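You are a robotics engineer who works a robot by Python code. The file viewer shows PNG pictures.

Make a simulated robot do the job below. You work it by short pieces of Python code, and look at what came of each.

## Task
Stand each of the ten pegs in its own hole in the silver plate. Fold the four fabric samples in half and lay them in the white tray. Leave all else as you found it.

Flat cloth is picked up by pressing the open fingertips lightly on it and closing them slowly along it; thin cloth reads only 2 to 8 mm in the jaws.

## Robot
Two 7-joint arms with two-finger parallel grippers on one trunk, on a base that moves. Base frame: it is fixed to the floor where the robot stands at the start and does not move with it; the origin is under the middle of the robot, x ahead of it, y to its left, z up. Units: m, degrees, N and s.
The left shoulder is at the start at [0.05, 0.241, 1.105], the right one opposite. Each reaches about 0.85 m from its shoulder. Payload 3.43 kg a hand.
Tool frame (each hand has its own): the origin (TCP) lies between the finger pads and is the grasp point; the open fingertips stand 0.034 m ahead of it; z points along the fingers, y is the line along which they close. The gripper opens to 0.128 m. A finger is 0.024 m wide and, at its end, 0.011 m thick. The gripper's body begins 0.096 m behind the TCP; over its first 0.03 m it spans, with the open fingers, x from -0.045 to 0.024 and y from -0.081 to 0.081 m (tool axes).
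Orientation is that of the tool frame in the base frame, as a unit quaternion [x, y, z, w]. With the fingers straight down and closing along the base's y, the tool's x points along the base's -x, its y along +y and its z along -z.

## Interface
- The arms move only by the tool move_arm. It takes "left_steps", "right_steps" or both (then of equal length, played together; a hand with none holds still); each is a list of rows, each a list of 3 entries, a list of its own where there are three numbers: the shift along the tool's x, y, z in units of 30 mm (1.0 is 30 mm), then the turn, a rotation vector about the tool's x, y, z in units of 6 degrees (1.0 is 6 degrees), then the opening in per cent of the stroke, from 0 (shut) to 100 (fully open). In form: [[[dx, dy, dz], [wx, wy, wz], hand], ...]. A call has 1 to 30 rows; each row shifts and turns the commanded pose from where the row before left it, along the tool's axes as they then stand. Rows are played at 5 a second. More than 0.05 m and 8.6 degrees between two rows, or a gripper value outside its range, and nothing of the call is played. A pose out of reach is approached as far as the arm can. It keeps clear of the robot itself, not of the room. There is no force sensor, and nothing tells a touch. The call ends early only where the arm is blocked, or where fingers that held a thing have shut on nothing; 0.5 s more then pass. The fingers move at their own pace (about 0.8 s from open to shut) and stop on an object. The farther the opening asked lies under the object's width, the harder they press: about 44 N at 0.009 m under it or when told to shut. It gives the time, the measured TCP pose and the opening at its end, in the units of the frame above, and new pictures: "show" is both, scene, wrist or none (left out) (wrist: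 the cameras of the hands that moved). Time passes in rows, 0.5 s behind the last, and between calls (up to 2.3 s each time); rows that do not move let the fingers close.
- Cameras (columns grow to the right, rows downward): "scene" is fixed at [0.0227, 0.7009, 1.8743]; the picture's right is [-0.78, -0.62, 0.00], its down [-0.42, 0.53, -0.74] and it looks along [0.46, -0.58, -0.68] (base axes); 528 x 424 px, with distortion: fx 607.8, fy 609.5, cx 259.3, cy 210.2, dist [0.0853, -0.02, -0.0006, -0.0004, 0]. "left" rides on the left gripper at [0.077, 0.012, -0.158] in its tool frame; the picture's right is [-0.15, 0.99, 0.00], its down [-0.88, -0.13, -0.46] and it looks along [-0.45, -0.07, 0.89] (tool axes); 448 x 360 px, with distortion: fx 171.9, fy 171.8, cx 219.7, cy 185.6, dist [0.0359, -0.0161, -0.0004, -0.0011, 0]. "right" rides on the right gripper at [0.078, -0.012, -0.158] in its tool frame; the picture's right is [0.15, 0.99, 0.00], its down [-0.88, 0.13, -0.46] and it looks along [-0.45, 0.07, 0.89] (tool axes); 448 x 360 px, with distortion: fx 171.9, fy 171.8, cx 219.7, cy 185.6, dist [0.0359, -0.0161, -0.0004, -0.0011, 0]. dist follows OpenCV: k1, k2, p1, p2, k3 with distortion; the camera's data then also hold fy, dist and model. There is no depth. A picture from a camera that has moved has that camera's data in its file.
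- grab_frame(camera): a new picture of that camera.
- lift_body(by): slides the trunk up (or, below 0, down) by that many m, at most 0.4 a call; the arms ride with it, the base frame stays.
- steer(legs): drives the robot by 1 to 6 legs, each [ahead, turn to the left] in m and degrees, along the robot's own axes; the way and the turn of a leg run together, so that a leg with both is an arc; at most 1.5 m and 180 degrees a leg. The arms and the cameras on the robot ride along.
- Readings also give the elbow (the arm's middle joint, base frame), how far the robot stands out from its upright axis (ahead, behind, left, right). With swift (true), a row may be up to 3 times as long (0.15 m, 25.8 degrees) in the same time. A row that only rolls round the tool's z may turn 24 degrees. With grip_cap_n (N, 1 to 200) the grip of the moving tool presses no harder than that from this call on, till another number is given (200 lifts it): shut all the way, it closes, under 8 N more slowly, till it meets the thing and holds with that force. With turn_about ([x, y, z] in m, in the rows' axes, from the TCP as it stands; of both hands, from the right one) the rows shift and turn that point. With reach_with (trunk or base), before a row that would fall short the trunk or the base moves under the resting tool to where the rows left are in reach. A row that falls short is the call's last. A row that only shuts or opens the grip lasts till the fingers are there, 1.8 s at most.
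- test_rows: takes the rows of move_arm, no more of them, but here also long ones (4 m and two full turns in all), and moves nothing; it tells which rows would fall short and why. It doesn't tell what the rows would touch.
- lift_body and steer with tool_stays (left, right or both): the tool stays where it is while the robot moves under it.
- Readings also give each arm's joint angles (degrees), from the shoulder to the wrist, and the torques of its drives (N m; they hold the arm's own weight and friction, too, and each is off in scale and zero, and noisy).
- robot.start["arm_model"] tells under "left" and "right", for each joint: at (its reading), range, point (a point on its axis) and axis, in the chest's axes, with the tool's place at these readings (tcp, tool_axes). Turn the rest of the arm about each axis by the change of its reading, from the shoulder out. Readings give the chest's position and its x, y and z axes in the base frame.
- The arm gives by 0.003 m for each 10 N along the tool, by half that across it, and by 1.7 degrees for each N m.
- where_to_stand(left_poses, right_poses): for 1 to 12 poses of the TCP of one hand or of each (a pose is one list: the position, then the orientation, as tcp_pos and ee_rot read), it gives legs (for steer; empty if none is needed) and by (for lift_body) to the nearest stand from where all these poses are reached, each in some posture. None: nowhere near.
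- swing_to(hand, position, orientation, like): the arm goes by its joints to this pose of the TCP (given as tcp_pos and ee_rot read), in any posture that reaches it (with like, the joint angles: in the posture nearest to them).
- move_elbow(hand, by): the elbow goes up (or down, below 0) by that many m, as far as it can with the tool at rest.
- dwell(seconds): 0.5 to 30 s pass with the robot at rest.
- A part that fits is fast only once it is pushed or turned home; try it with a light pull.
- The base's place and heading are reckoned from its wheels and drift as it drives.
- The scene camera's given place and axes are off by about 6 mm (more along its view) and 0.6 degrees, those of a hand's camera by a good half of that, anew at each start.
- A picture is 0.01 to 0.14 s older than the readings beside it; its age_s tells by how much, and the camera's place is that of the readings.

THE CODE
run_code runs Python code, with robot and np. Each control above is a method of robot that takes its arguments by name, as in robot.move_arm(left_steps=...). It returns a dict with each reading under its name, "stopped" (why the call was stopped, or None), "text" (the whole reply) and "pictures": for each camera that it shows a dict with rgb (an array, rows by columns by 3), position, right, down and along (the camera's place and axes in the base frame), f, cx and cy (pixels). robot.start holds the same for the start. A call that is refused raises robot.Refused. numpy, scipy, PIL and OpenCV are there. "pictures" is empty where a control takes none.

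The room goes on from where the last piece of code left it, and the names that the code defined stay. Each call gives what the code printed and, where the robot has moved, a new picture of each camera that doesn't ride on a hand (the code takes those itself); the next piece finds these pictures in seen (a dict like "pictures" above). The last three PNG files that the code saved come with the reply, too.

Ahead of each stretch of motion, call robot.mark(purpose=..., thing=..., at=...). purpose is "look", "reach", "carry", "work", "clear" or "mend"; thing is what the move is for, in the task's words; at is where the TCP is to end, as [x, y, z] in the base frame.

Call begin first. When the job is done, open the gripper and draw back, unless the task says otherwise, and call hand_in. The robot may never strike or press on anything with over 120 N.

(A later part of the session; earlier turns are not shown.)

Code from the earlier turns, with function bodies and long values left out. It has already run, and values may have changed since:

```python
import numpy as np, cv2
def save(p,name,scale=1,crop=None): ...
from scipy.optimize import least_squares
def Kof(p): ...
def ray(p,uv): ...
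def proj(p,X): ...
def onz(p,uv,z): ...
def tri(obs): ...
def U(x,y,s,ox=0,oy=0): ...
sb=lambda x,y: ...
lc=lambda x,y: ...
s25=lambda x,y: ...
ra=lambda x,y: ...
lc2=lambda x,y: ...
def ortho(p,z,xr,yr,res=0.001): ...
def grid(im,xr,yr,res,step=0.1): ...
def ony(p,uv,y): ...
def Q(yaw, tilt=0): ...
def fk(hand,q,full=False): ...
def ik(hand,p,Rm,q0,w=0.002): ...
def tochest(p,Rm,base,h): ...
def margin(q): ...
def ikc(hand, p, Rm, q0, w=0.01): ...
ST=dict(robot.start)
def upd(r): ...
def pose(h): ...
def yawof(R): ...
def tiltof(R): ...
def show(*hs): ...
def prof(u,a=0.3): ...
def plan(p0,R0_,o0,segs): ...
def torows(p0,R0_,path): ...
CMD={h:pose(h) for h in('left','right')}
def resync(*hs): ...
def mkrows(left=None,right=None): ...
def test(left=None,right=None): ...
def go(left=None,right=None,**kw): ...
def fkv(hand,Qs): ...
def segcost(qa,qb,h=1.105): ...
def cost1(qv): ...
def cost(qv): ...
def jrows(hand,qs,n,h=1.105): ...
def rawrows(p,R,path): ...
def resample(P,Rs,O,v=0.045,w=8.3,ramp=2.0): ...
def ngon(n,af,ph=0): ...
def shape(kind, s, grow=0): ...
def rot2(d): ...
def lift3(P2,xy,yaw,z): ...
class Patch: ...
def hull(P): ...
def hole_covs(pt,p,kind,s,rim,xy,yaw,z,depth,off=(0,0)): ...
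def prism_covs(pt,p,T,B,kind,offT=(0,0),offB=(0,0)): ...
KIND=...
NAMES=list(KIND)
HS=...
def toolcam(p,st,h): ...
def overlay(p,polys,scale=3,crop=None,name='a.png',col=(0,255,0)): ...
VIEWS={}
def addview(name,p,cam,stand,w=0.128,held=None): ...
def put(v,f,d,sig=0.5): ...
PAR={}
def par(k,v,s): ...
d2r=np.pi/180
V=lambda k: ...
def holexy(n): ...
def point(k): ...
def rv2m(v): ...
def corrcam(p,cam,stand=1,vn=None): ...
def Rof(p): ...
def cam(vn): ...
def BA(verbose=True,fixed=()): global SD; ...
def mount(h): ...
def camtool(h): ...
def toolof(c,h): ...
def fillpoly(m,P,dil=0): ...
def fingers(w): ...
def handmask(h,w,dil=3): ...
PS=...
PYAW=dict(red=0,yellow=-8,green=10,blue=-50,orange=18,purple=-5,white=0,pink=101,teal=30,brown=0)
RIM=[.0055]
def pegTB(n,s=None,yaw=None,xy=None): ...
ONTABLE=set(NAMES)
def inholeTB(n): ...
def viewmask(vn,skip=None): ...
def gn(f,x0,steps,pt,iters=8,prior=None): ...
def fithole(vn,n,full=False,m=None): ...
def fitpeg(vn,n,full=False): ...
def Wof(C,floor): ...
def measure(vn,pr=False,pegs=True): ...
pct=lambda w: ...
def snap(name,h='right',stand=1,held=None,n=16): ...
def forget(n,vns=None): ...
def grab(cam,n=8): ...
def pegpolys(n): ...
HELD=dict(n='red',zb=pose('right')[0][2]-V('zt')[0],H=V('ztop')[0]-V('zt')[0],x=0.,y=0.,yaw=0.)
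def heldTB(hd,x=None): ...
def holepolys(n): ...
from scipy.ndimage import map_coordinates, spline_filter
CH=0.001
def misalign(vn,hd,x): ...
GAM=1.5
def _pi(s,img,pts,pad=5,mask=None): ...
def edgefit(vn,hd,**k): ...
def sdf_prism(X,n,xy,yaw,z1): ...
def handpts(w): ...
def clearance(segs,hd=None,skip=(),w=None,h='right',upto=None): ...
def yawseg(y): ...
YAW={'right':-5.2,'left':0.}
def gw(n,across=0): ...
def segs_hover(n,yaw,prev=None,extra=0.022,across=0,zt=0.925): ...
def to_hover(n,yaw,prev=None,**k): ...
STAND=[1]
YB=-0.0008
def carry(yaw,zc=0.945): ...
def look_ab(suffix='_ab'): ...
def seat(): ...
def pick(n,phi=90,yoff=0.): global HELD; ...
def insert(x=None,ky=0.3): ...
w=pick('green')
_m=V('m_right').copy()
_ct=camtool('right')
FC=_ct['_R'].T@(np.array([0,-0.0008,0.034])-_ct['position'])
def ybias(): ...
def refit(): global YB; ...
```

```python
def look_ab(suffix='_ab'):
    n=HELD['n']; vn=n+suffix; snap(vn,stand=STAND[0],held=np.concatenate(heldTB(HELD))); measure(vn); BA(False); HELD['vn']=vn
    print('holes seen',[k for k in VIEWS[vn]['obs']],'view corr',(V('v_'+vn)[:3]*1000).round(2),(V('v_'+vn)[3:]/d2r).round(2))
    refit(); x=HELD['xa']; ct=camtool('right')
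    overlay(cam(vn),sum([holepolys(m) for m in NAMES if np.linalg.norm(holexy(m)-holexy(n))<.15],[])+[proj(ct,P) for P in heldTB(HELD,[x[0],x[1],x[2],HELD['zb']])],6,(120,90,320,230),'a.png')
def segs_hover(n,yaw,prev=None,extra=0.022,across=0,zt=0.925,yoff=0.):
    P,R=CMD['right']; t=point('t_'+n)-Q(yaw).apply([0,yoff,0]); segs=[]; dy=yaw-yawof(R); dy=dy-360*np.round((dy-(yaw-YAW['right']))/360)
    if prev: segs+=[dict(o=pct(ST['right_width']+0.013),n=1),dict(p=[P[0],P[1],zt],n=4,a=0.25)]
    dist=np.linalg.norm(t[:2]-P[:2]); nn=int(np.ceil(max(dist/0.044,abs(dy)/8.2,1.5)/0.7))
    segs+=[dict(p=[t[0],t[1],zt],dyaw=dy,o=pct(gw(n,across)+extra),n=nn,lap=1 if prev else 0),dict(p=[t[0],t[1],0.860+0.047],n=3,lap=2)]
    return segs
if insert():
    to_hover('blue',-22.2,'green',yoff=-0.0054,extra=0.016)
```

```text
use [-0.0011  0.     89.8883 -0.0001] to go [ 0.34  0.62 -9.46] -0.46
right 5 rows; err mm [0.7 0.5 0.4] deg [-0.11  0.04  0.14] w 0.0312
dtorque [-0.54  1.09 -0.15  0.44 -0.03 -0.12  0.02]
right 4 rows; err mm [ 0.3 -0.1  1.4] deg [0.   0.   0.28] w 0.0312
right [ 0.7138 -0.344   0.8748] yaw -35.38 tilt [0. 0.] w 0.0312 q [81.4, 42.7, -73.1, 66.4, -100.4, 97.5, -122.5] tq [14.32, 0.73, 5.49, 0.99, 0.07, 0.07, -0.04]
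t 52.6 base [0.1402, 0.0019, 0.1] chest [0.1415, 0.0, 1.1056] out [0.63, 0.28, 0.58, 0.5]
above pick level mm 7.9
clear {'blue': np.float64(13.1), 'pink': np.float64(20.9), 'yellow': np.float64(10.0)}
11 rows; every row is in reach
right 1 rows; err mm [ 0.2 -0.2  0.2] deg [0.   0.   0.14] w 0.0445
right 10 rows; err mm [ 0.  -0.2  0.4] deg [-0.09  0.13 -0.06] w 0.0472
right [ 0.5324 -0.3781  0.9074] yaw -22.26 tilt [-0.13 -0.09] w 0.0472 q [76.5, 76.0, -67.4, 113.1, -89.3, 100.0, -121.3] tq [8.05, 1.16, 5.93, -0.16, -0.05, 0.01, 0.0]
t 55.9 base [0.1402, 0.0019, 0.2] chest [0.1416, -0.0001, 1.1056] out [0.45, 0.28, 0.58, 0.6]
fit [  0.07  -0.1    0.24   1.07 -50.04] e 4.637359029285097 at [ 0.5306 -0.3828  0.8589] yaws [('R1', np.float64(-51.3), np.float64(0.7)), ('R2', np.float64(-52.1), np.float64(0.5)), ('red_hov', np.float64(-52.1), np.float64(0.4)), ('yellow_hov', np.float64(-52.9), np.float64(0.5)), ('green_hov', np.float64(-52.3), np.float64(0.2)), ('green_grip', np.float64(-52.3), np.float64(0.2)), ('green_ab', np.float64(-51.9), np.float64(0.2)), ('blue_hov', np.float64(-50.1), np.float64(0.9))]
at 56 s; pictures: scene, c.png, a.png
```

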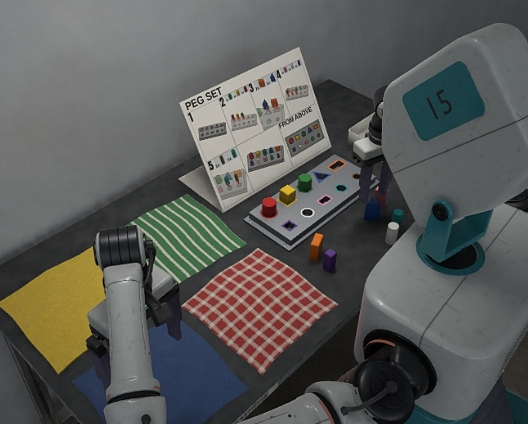

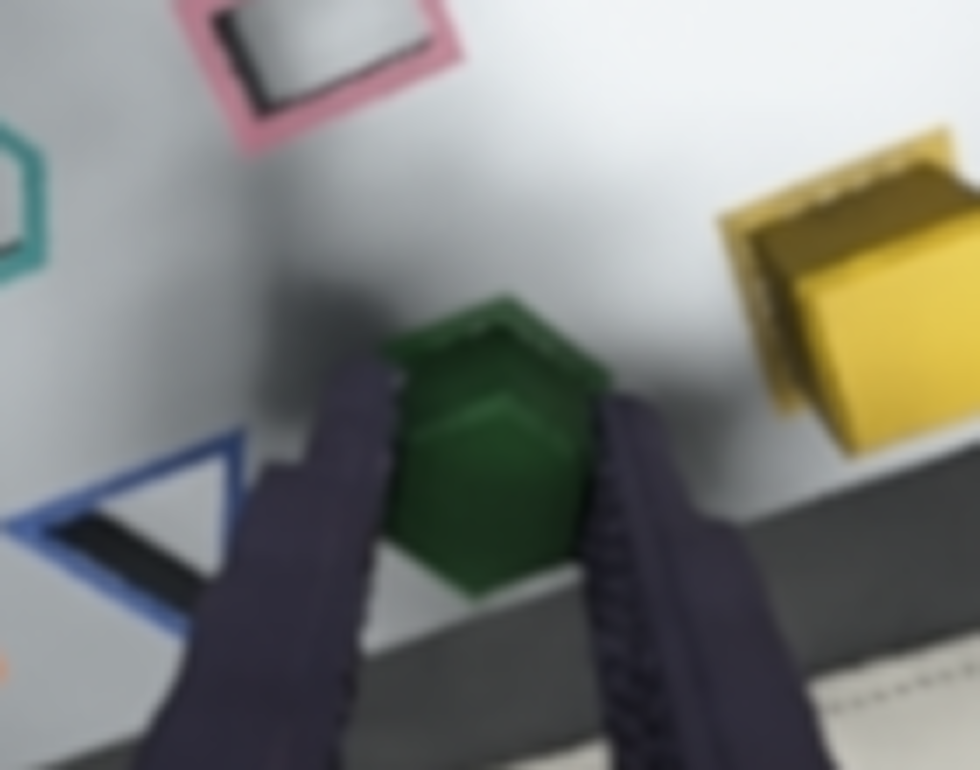

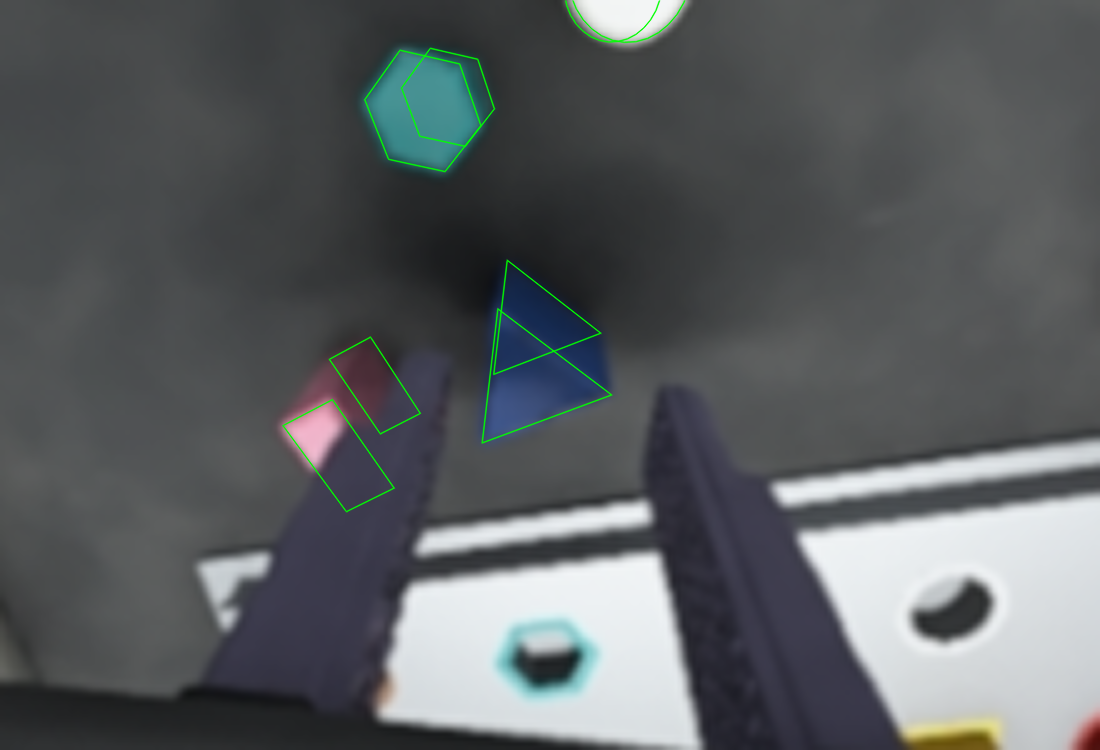

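```python
Sc=cam('S'); zt=V('zt')[0]
bl=onz(Sc,s25(558,530),zt); br=onz(Sc,s25(828,370),zt); u=(br-bl)/np.linalg.norm(br-bl)
def onplane(p,uv,P0,nrm): d=ray(p,uv)[0]; return p['position']+d*((P0-p['position'])@nrm)/(d@nrm)
tl_=onplane(Sc,s25(448,255),bl,u); tr_=onplane(Sc,s25(749,118),br,u); print(bl,br,tl_,tr_,onz(Sc,s25(446,447),zt))
cn=np.cross(u,tl_-bl); cn/=np.linalg.norm(cn); cn*=-np.sign(cn[0]); CARD=(bl,cn)
for n in('blue','orange'):
    h=holexy(n); print(n,[round(float((np.r_[h+[dx,0],0.8747+dz]-bl)@cn),3) for dx,dz in((.086,.096),(.095,.126),(.04,-.034))])
_pick=pick
def pick(n,phi=90,yoff=0.):
    global YB
    YB=ybias(); w=_pick(n,phi,yoff); HELD['yoff']=yoff; return w
w=pick('blue',yoff=-0.0054)
```

```text
[ 0.839  -0.1583  0.8053] [ 0.7788 -0.57    0.8053] [ 0.9891 -0.1802  1.0664] [ 0.9261 -0.5915  1.0686] [ 1.026  -0.182   0.8053]
blue [0.089, 0.097, 0.064]
orange [0.086, 0.094, 0.06]
clear {'blue': np.float64(4.0), 'pink': np.float64(10.3)}
right 5 rows; err mm [0.3 0.1 0.3] deg [-0.09  0.13 -0.06] w 0.032
right [ 0.5326 -0.378   0.8668] yaw -22.26 tilt [-0.13 -0.09] w 0.032 q [71.7, 76.4, -69.8, 113.5, -92.9, 94.1, -121.6] tq [8.22, 2.56, 6.33, 0.03, 0.04, 0.07, -0.04]
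t 58.3 base [0.1402, 0.0019, 0.2] chest [0.1416, -0.0001, 1.1056] out [0.45, 0.28, 0.58, 0.6]
pre-grasp place in tool mm [-0.05 -4.96  7.69]
blue_grip in hand x,y mm [-0.04 -5.57] yaw 90.29 grow 0.23 n 110 mad 0.18
at 58 s; pictures: scene
```

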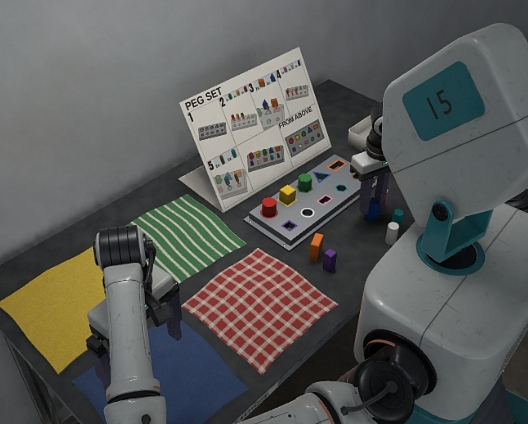

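```python
carry(-95.25)
```

```text
lap 3 clear {'pink': np.float64(17.1)}
17 rows; every row is in reach
right 17 rows; err mm [0.  0.3 0.3] deg [-0.25 -0.07  0.06] w 0.032
right [ 0.7141 -0.4124  0.9038] yaw -95.19 tilt [ 0.07 -0.25] w 0.032 q [83.9, 45.8, -70.4, 59.2, -101.9, 100.7, -73.4] tq [15.08, -0.03, 5.37, 1.07, 0.05, -0.04, -0.08]
t 62.1 base [0.1402, 0.0019, 0.2] chest [0.1416, -0.0002, 1.1055] out [0.64, 0.28, 0.58, 0.52]
holes seen ['h_orange', 'h_white', 'h_pink', 't_pink', 'h_teal', 't_teal', 'h_brown'] view corr [ 0.01 -0.06 -0.06] [-0.04  0.01 -0.01]
m_right [ 0.33  0.78 -3.69] [ 0.13 -0.04  0.31] YB 0.47 pre [-0.12 -4.68  7.61]
blue_grip in hand x,y mm [-0.04 -5.3 ] yaw 90.31 grow 0.20 n 105 mad 0.12
blue_ab in hand x,y mm [-0.42 -5.06] yaw 90.30 grow 0.23 n 105 mad 0.11
to go mm [-0.12 -0.14 -9.28] dyaw -0.04 tilt [ 0.11 -0.23]
to go mm [ 0.24 -0.25 -9.28] dyaw 0.27 tilt [ 0.11 -0.23]
to go mm [ 0.03  0.15 -9.28] dyaw 0.26 tilt [ 0.11 -0.23]
at 62 s; pictures: scene, b.png, a.png
```

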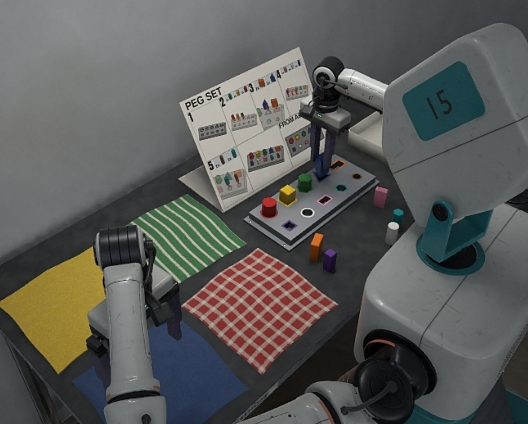

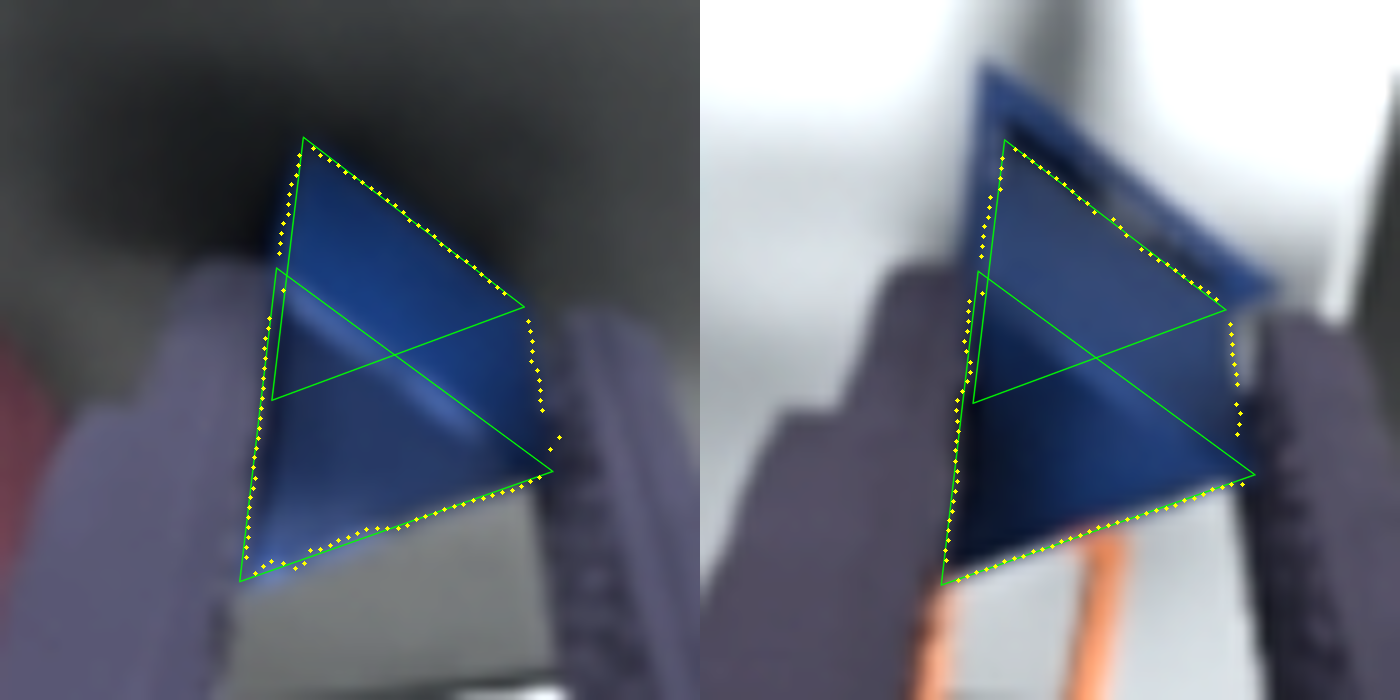

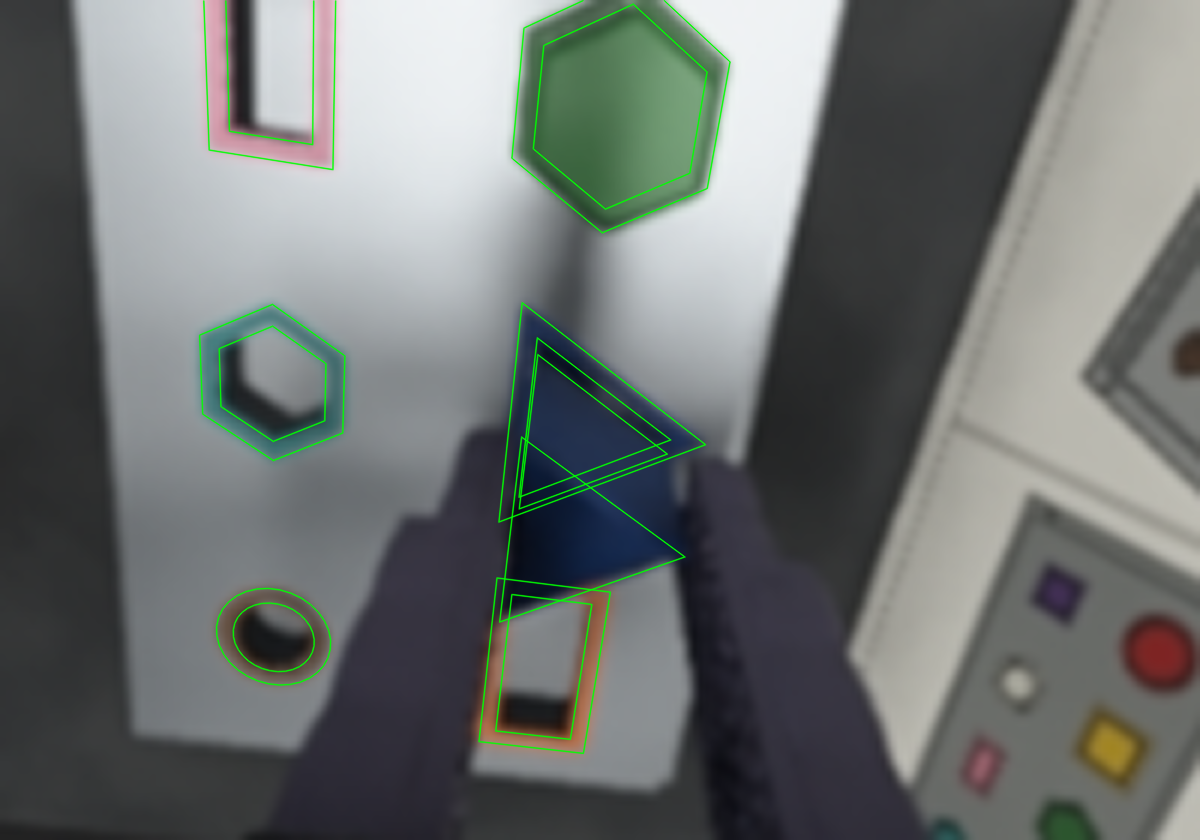

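```python
if insert():
    to_hover('orange',-71.7,'blue',extra=0.014)
    t=point('t_orange'); print(clearance([dict(p=[t[0],t[1],0.8665],n=4)]))
```

```text
use [-0.0002 -0.0051 90.0916  0.0002] to go [ 0.01 -0.09 -9.28] 0.05
right 5 rows; err mm [0.4 0.7 0.7] deg [-0.25 -0.07  0.01] w 0.032
dtorque [-0.74  1.17 -0.08  0.52 -0.03  0.    0.05]
right 4 rows; err mm [0.5 0.6 1.6] deg [-0.25 -0.07  0.01] w 0.032
right [ 0.7146 -0.4122  0.8749] yaw -95.19 tilt [ 0.07 -0.25] w 0.032 q [80.9, 46.0, -70.8, 59.4, -102.2, 97.4, -73.4] tq [13.16, 0.58, 5.09, 0.7, 0.09, -0.1, -0.1]
t 64.6 base [0.1402, 0.0019, 0.1] chest [0.1415, 0.0, 1.1056] out [0.64, 0.28, 0.58, 0.52]
above pick level mm 8.1
clear {'purple': np.float64(15.5), 'green': np.float64(22.5), 'orange': np.float64(14.3)}
14 rows; every row is in reach
right 1 rows; err mm [0.5 0.4 0.2] deg [0.08 0.08 0.01] w 0.0449
right 13 rows; err mm [-0.2  0.1  0.5] deg [-0.04 -0.25 -0.16] w 0.0351
right [ 0.5622 -0.1827  0.9075] yaw -71.86 tilt [ 0.25 -0.04] w 0.0351 q [85.0, 44.6, -76.6, 111.5, -89.9, 100.4, -41.7] tq [11.67, -0.68, 6.27, -0.22, -0.01, -0.07, -0.1]
t 68.3 base [0.1402, 0.0019, 0.1] chest [0.1416, -0.0001, 1.1046] out [0.49, 0.28, 0.58, 0.51]
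fit [ 0.16  0.41 -0.03  1.19 18.34] e 4.596746389324373 at [ 0.5625 -0.1826  0.8589] yaws [('S', np.float64(18.8), np.float64(0.5)), ('R1', np.float64(17.1), np.float64(0.8)), ('red_hov2', np.float64(18.1), np.float64(0.6)), ('red_grip', np.float64(18.0), np.float64(0.5)), ('yellow_hov', np.float64(18.0), np.float64(0.6)), ('yellow_ab', np.float64(18.8), np.float64(0.1)), ('blue_hov', np.float64(18.7), np.float64(0.3)), ('blue_grip', np.float64(18.5), np.float64(0.2)), ('orange_hov', np.float64(18.3), np.float64(0.3))]
{'purple': np.float64(4.6), 'orange': np.float64(6.9)}
at 68 s; pictures: scene, c.png, a.png
```

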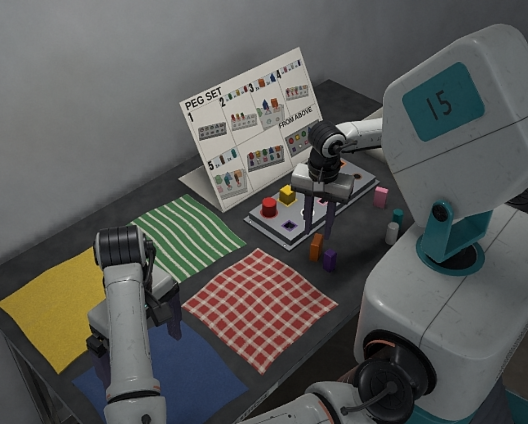

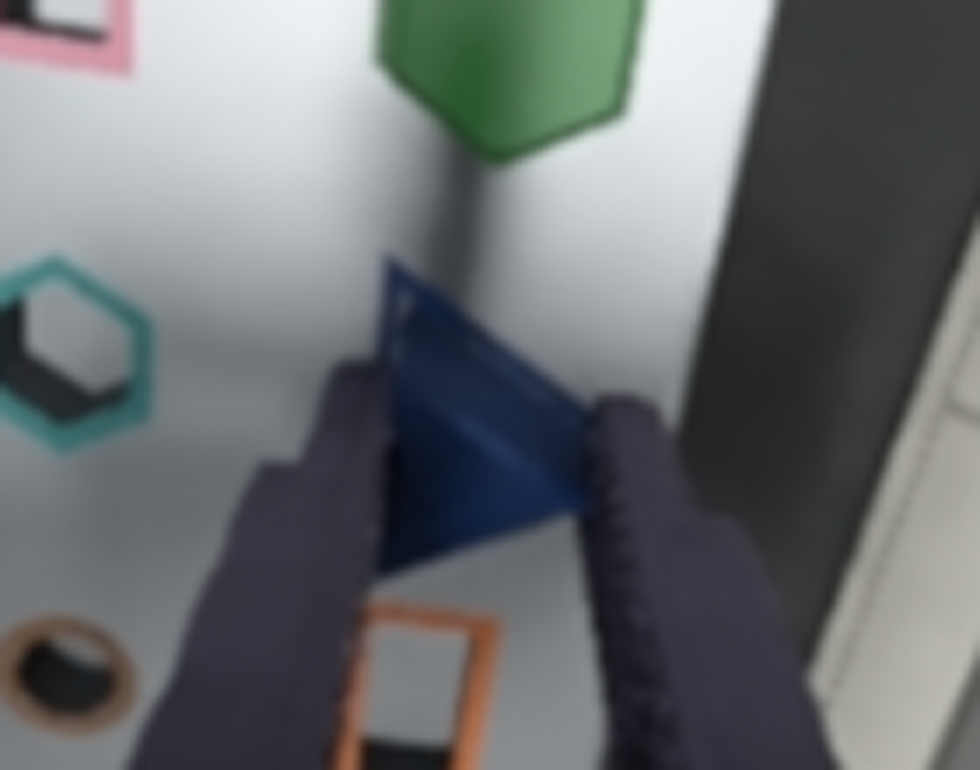

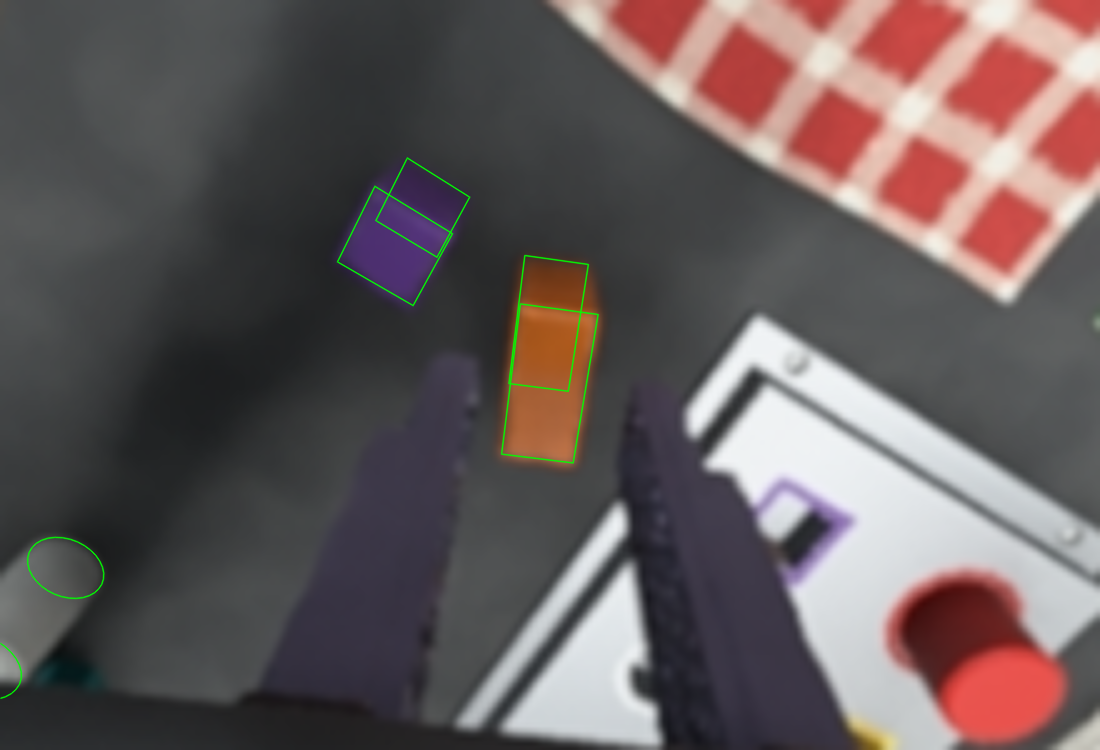

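```python
w=pick('orange')
if abs(w-0.0195)<0.003: carry(-95.25)
```

```text
clear {'purple': np.float64(4.9), 'orange': np.float64(6.1)}
right 5 rows; err mm [ 0.  -0.2  0.6] deg [ 0.03 -0.16 -0.16] w 0.0191
right [ 0.5615 -0.1831  0.8671] yaw -71.86 tilt [0.16 0.03] w 0.0191 q [80.7, 45.2, -79.0, 112.1, -94.6, 96.4, -42.2] tq [11.92, 0.38, 6.25, 0.49, 0.05, 0.01, -0.06]
t 70.8 base [0.1402, 0.0019, 0.2] chest [0.1416, -0.0001, 1.1045] out [0.49, 0.28, 0.58, 0.51]
pre-grasp place in tool mm [0.26 1.15 7.82]
orange_grip in hand x,y mm [-1.46  1.26] yaw 88.76 grow 0.55 n 114 mad 0.18
lap 0 clear {'blue': np.float64(14.7), 'purple': np.float64(8.9)}
20 rows; every row is in reach
right 20 rows; err mm [-0.2 -0.3  0. ] deg [ 0.08 -0.08 -0.18] w 0.0191
right [ 0.7013 -0.478   0.9039] yaw -95.43 tilt [0.08 0.08] w 0.0191 q [88.1, 50.8, -78.2, 53.4, -97.0, 97.4, -82.5] tq [14.32, -0.18, 5.22, 0.65, 0.1, -0.02, -0.08]
t 75.2 base [0.1402, 0.0019, 0.2] chest [0.1417, -0.0001, 1.106] out [0.63, 0.28, 0.58, 0.53]
holes seen ['h_pink', 't_pink', 'h_teal', 'h_brown'] view corr [-0.19  0.15 -0.07] [ 0.02  0.02 -0.03]
m_right [ 0.55  0.75 -3.68] [ 0.14 -0.04  0.29] YB 0.64 pre [0.24 1.02 7.87]
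orange_grip in hand x,y mm [-1.29  1.08] yaw 88.93 grow 0.48 n 102 mad 0.10
orange_ab in hand x,y mm [0.64 0.81] yaw 88.47 grow 0.38 n 79 mad 0.18
to go mm [ 1.13 -2.47 -9.23] dyaw 0.21 tilt [0.09 0.16]
to go mm [ 0.83 -0.9  -9.22] dyaw -0.85 tilt [0.09 0.16]
to go mm [ 0.92 -2.85 -9.23] dyaw -1.32 tilt [0.09 0.16]
at 75 s; pictures: scene, b.png, a.png
```

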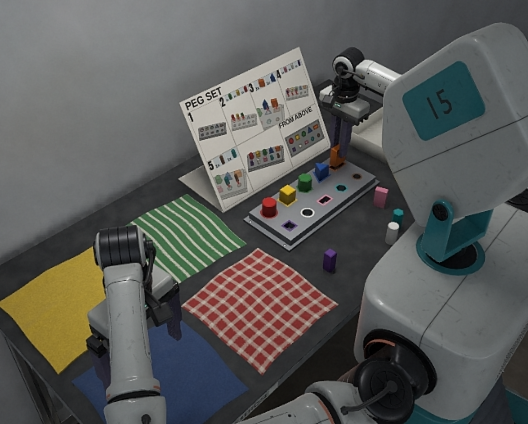

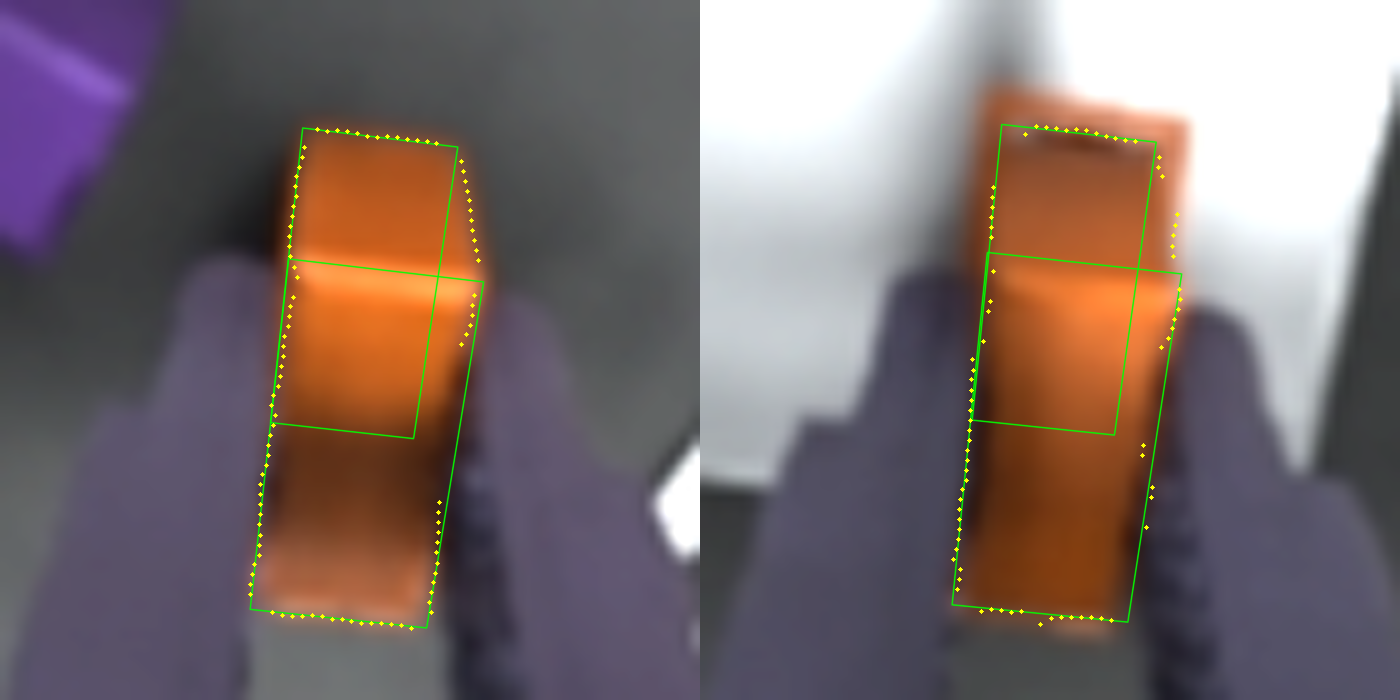

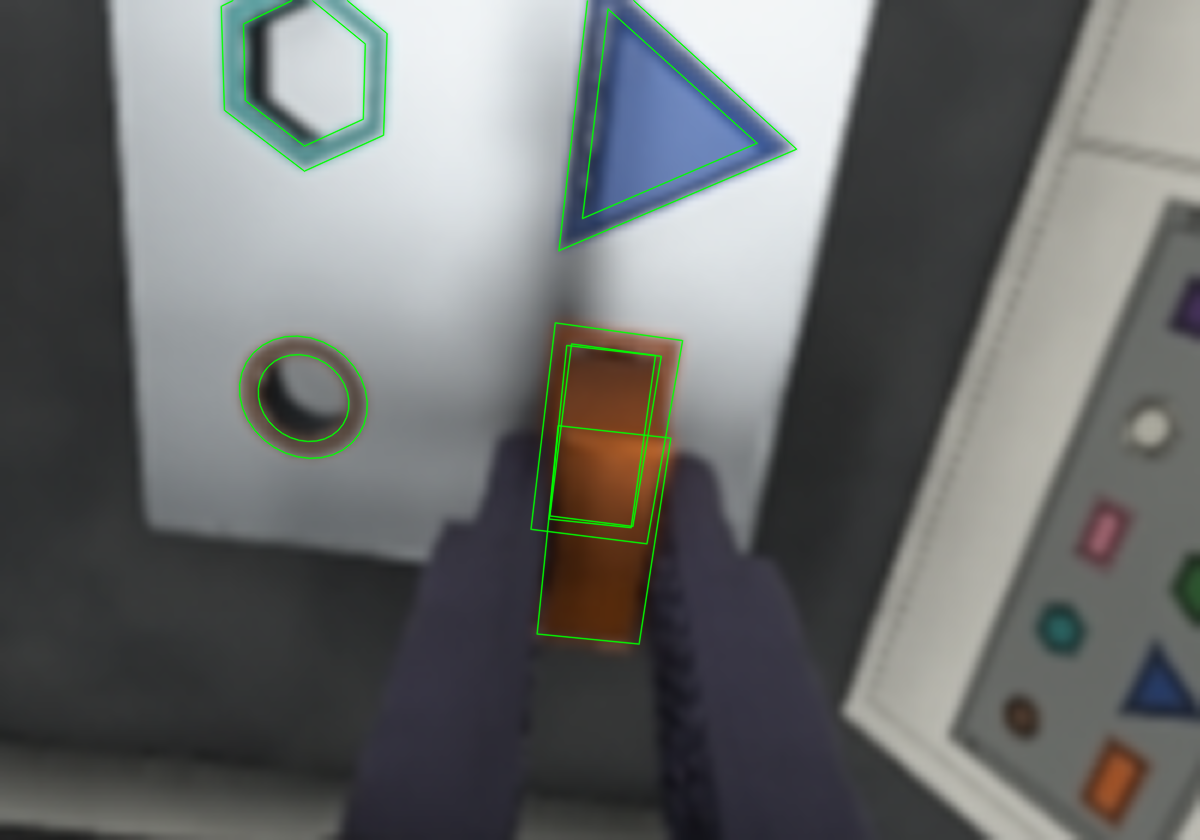

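```python
ct=camtool('right'); L=PS['orange'][1]/2; zb=HELD['zb']; H=HELD['H']
def profile(vn,xs,z,y=0.0007):
    out=[]
    for yy in(y-.004,y,y+.004):
        uv=proj(ct,[[x,yy,z] for x in xs]); out.append(np.stack([map_coordinates(VIEWS[vn]['p']['rgb'][...,i].astype(float),[uv[:,1],uv[:,0]],order=3) for i in range(3)]))
    return np.mean(out,0).round().astype(int)
ds=np.arange(-4,4.1,.5)/1000; print('   ',ds*1000)
for nm,x0,z in(('near bottom',L,zb-CH),('near top',L,zb-H+CH),('far top',-L,zb-H+CH)):
    print(nm)
    for vn in('orange_grip','orange_ab'): print(profile(vn,x0+ds,z)[[0,2]])
```

```text
[-4.  -3.5 -3.  -2.5 -2.  -1.5 -1.  -0.5  0.   0.5  1.   1.5  2.   2.5  3.   3.5  4. ]
near bottom
[[106 105 102  99  95  90  84  77  71  64  59  55  52  51  50  50  50]
 [ 23  24  25  27  29  31  34  36  38  40  42  45  47  48  49  50  51]]
[[ 92  91  90  87  84  79  75  72  74  81  93 107 118 126 130 134 138]
 [ 33  34  35  35  34  32  30  28  29  34  43  52  58  63  66  72  80]]
near top
[[162 171 179 185 187 183 175 164 152 141 134 130 128 127 126 125 125]
 [ 31  37  44  49  51  50  45  38  30  24  20  20  20  21  22  22  22]]
[[150 153 156 158 158 155 150 142 135 128 124 121 120 118 117 116 116]
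 [ 36  36  37  38  38  37  35  33  30  29  29  30  31  32  32  33  33]]
far top
[[ 76  79  85  93 101 109 115 119 120 118 116 113 111 110 109 107 106]
 [ 70  69  69  68  68  68  67  64  59  54  50  46  44  43  43  43  43]]
[[49 51 54 58 64 69 74 77 78 78 78 77 78 78 79 79 80]
 [46 46 45 45 45 44 42 39 34 28 23 19 16 14 13 13 13]]
at 75 s; pictures: none, as the robot has not moved
```

```python
if insert(np.array([-0.0007,0.00085,89.75,0])):
    to_hover('purple',-95.3,'orange',extra=0.018)
    t=point('t_purple'); print(clearance([dict(p=[t[0],t[1],0.8665],n=4)]))
```

```text
use [-0.0007  0.0008 89.75    0.    ] to go [ 1.   -1.51 -9.22] -0.04
right 5 rows; err mm [ 0.2 -0.1  0.9] deg [ 0.08 -0.08 -0.14] w 0.0191
dtorque [-0.42  0.8   0.03  0.27 -0.03 -0.02  0.09]
right 4 rows; err mm [ 0.2 -0.   1.5] deg [ 0.08 -0.08 -0.14] w 0.0191
right [ 0.7027 -0.4793  0.8751] yaw -95.43 tilt [0.08 0.08] w 0.0191 q [85.0, 50.7, -78.5, 53.0, -97.0, 94.1, -82.9] tq [13.62, 0.53, 5.0, 0.85, -0.01, -0.01, 0.0]
t 77.6 base [0.1402, 0.0019, 0.2] chest [0.1416, 0.0, 1.1061] out [0.63, 0.28, 0.58, 0.53]
above pick level mm 8.0
clear {'blue': np.float64(22.5), 'purple': np.float64(15.4)}
17 rows; every row is in reach
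right 1 rows; err mm [0.2 0.1 0.3] deg [ 0.08 -0.08 -0.14] w 0.0324
right 16 rows; err mm [-0.1  0.6  1.6] deg [ 0.24 -0.09 -0.21] w 0.0382
right [ 0.5137 -0.1663  0.9086] yaw -95.51 tilt [0.09 0.24] w 0.0382 q [87.0, 45.7, -78.9, 121.6, -87.1, 98.6, -8.6] tq [10.83, 0.43, 6.09, -0.22, 0.01, -0.09, -0.09]
t 81.8 base [0.1402, 0.0019, 0.2] chest [0.1417, -0.0001, 1.1063] out [0.45, 0.28, 0.58, 0.51]
fit [ 0.08  0.09 -0.09  1.15 -6.2 ] e 3.1111430130146966 at [ 0.5139 -0.1671  0.8586] yaws [('S', np.float64(-5.5), np.float64(1.4)), ('R2', np.float64(-5.1), np.float64(0.9)), ('red_hov2', np.float64(-5.6), np.float64(0.8)), ('red_grip', np.float64(-3.0), np.float64(1.1)), ('yellow_hov', np.float64(1.1), np.float64(1.4)), ('blue_hov', np.float64(-5.1), np.float64(0.6)), ('blue_grip', np.float64(-5.6), np.float64(0.5)), ('orange_hov', np.float64(-7.1), np.float64(0.7)), ('orange_grip', np.float64(-7.5), np.float64(0.6)), ('purple_hov', np.float64(-5.7), np.float64(0.4))]
{'purple': np.float64(9.0)}
at 82 s; pictures: scene, c.png, a.png
```

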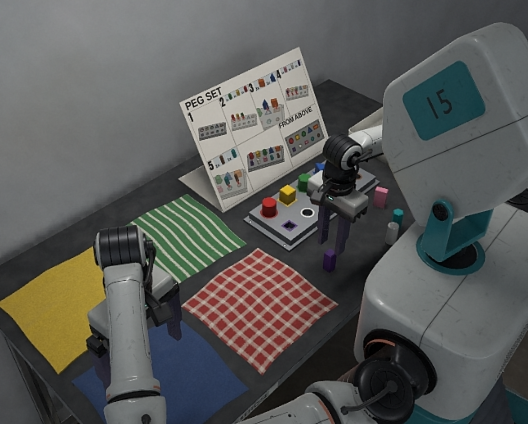

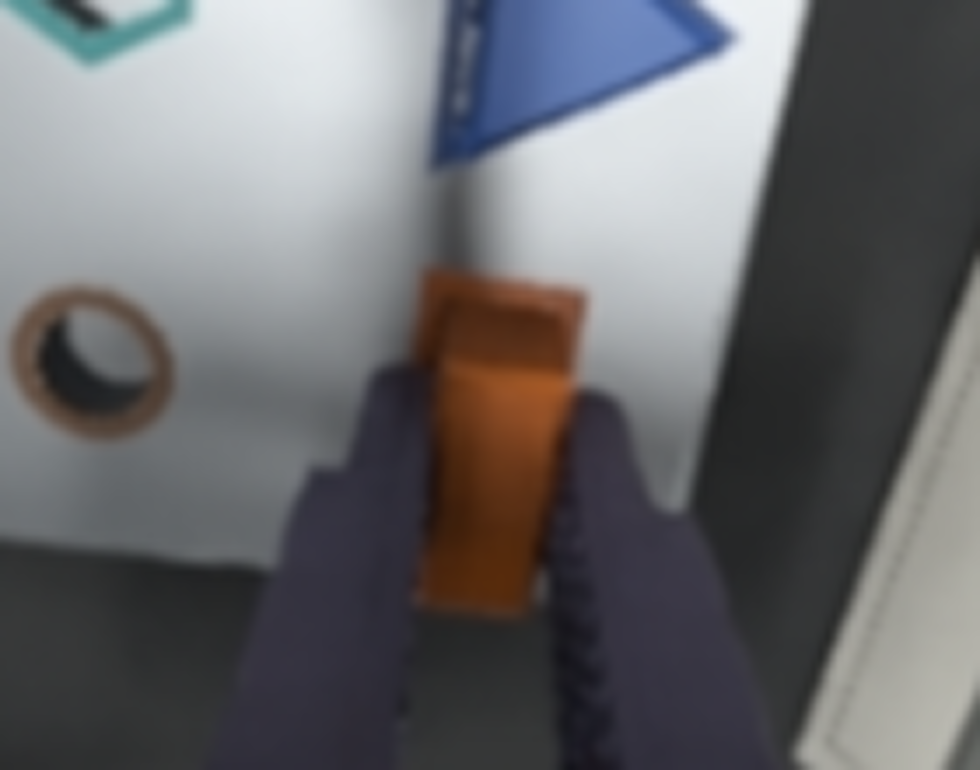

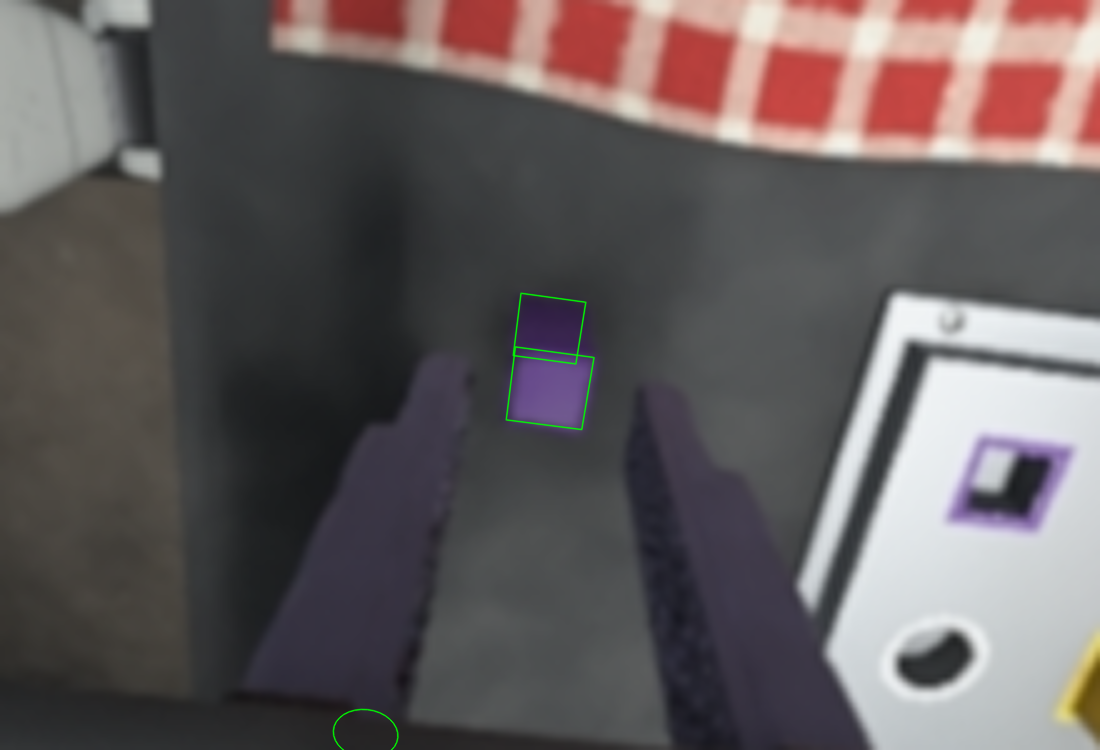

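```python
PYAW['purple']=-5.5
w=pick('purple')
if abs(w-0.0204)<0.003: carry(-95.25,zc=0.925)
```

```text
clear {'purple': np.float64(8.2)}
right 5 rows; err mm [0.4 0.4 1.7] deg [ 0.16 -0.01 -0.13] w 0.0203
right [ 0.5134 -0.1667  0.8682] yaw -95.43 tilt [0.01 0.16] w 0.0203 q [82.3, 46.2, -81.8, 122.1, -93.1, 94.9, -9.2] tq [10.95, -0.21, 6.2, 0.33, 0.0, -0.01, -0.04]
t 84.6 base [0.1402, 0.0019, 0.2] chest [0.1416, -0.0001, 1.1063] out [0.45, 0.28, 0.58, 0.51]
pre-grasp place in tool mm [-0.7   0.95  9.53]
purple_grip in hand x,y mm [-1.63  0.98] yaw 90.62 grow 0.32 n 84 mad 0.32
lap 3 clear {}
9 rows; every row is in reach
right 9 rows; err mm [0.6 0.1 1.5] deg [ 0.24 -0.09 -0.18] w 0.0203
right [ 0.6575 -0.2002  0.9065] yaw -95.43 tilt [0.09 0.24] w 0.0203 q [88.5, 37.4, -80.7, 87.3, -91.5, 98.1, -35.0] tq [13.95, 0.05, 6.73, 0.49, -0.01, -0.05, 0.0]
t 86.7 base [0.1402, 0.0019, 0.2] chest [0.1417, -0.0001, 1.1033] out [0.58, 0.28, 0.58, 0.48]
holes seen ['h_white'] view corr [-0.02  0.   -0.  ] [ 0.  0. -0.]
m_right [ 0.53  0.8  -3.66] [ 0.13 -0.04  0.29] YB 0.57 pre [-0.69  0.94  9.53]
purple_grip in hand x,y mm [-1.64  0.17] yaw 90.58 grow 0.00 n 82 mad 0.41
purple_ab in hand x,y mm [-1.4   0.81] yaw 88.87 grow 0.18 n 78 mad 0.19
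to go mm [ -0.11  -1.81 -10.56] dyaw 0.14 tilt [0.07 0.17]
to go mm [  0.38  -0.89 -10.56] dyaw 0.72 tilt [0.07 0.17]
to go mm [ -0.29  -1.08 -10.56] dyaw -0.99 tilt [0.07 0.17]
at 87 s; pictures: scene, b.png, a.png
```

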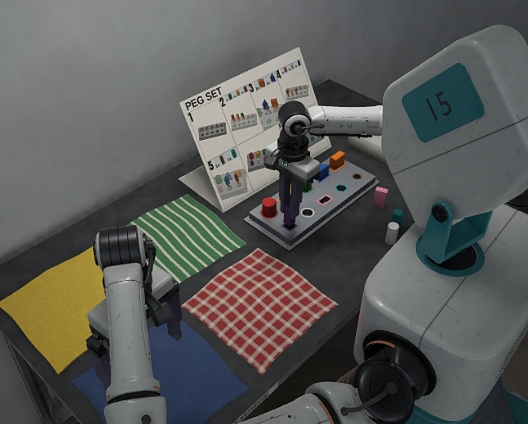

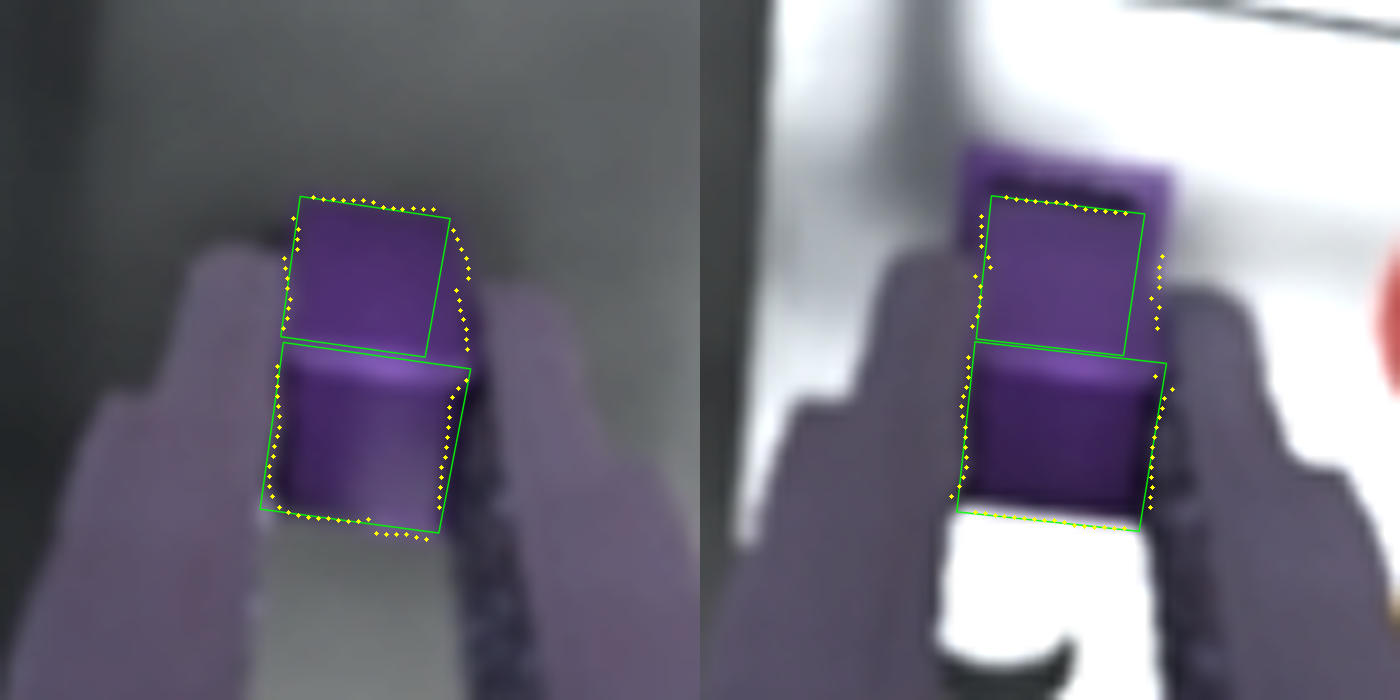

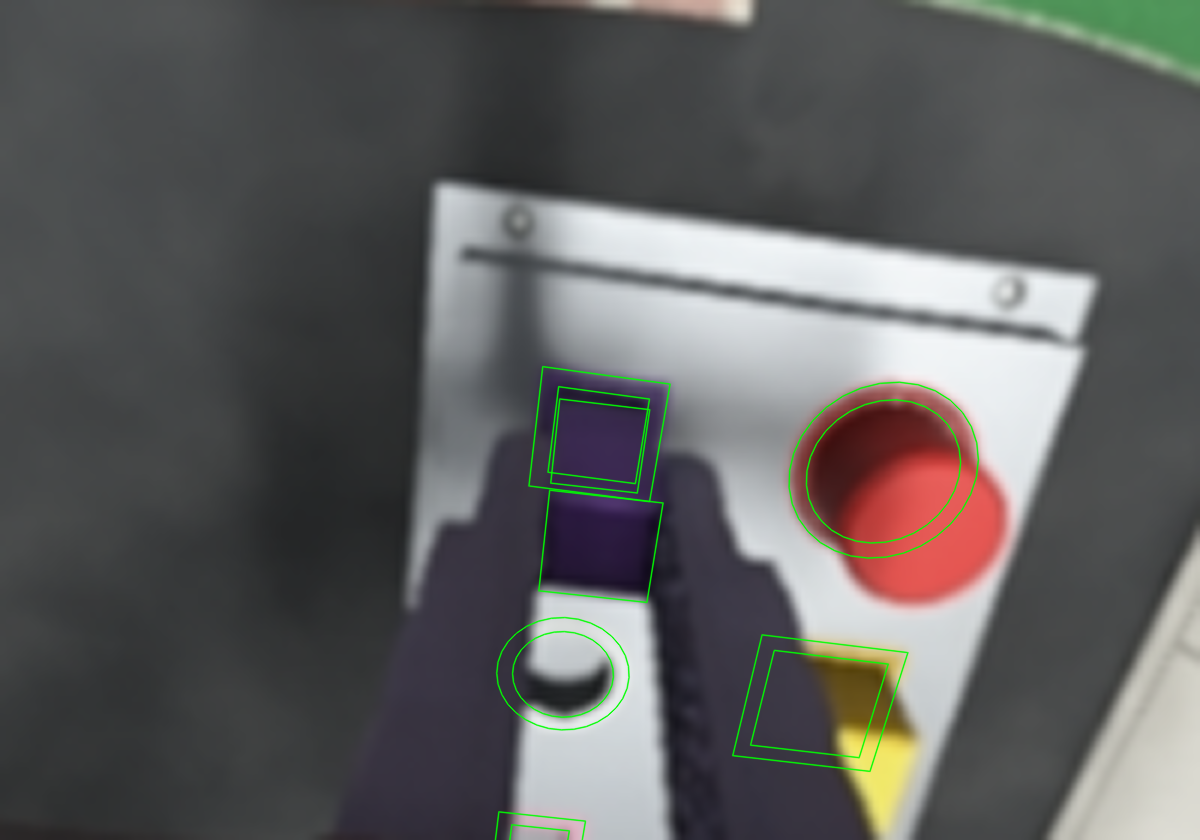

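```python
def rimcheck(vn,name='a.png'):
    v=VIEWS[vn]; c=cam(vn); img=255*(v['p']['rgb']/255.)**GAM; sp=[spline_filter(img[...,i]) for i in range(3)]
    m=handmask(v['cam'],v['w'],2)
    for n in v['inhole']:
        uv=proj(c,np.concatenate(inholeTB(n))); fillpoly(m,uv[hull(uv)],1)
    uv=proj(camtool(v['cam']),v['held']); fillpoly(m,uv[hull(uv)],1)
    pl=V('plate'); A=[];b=[];pts=[];tag=[]
    for n in NAMES:
        if n=='white' or np.linalg.norm(holexy(n)-holexy(HELD['n']))>0.11: continue
        O=lift3(shape(KIND[n],HS[n],RIM[0]),holexy(n),pl[2],pl[3])
        for a_,b_ in zip(O,np.roll(O,-1,0)):
            L=np.linalg.norm(b_-a_); nn=np.array([b_[1]-a_[1],a_[0]-b_[0],0])/L
            for t in (np.arange(.003,L-.0025,.0012)/L if KIND[n]!='cyl' else [.25,.75]):
                X=a_+t*(b_-a_); s=np.arange(-2,2.01,.05)/1000; pp=proj(c,X+s[:,None]*nn); q=pp[40].round().astype(int)
                if not(2<q[0]<445 and 2<q[1]<357) or not m[q[1],q[0]]: continue
                pr_=np.stack([map_coordinates(k,[pp[:,1],pp[:,0]],prefilter=False) for k in sp],1); g=np.linalg.norm(np.gradient(pr_,axis=0),axis=1); i=np.argmax(g)
                if i in(0,len(s)-1): continue
                A.append([nn[0],nn[1],1]); b.append(s[i]*1000); pts.append(pp[i]); tag.append(n)
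    A=np.array(A);b=np.array(b); tag=np.array(tag)
    x=least_squares(lambda x:np.r_[A@x-b,x[2]*1],np.zeros(3),loss='soft_l1',f_scale=.2).x
    print('rims: plate shift mm',x[:2].round(2),'grow %.2f'%x[2],'n',len(b),{n:(int((tag==n).sum()),round(float(np.median((b-A@x)[tag==n])),2)) for n in set(tag)})
    if name:
        im=overlay(c,[],6,(120,90,320,230),None)
        for q in pts: cv2.circle(im,tuple(((q-[120,90]+.5)*6-.5).round().astype(int).tolist()),2,(255,255,0),-1)
        save(im,name)
    return x[:2]/1000
for vn_ in('blue_ab','orange_ab'): 
    _n=HELD['n']; HELD['n']=vn_[:-3]; rimcheck(vn_,None); HELD['n']=_n
sh=rimcheck('purple_ab')
```

```text
rims: plate shift mm [0.02 0.14] grow -0.07 n 339 {np.str_('blue'): (55, 0.09), np.str_('brown'): (34, -0.15), np.str_('green'): (50, -0.17), np.str_('pink'): (92, -0.02), np.str_('orange'): (42, 0.21), np.str_('teal'): (66, 0.04)}
rims: plate shift mm [-0.11  0.15] grow -0.24 n 140 {np.str_('teal'): (66, 0.13), np.str_('blue'): (10, 0.06), np.str_('brown'): (64, -0.2)}
rims: plate shift mm [0.1  0.13] grow -0.17 n 84 {np.str_('purple'): (34, 0.15), np.str_('red'): (41, -0.1), np.str_('yellow'): (9, -0.02)}
at 87 s; pictures: a.png
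```

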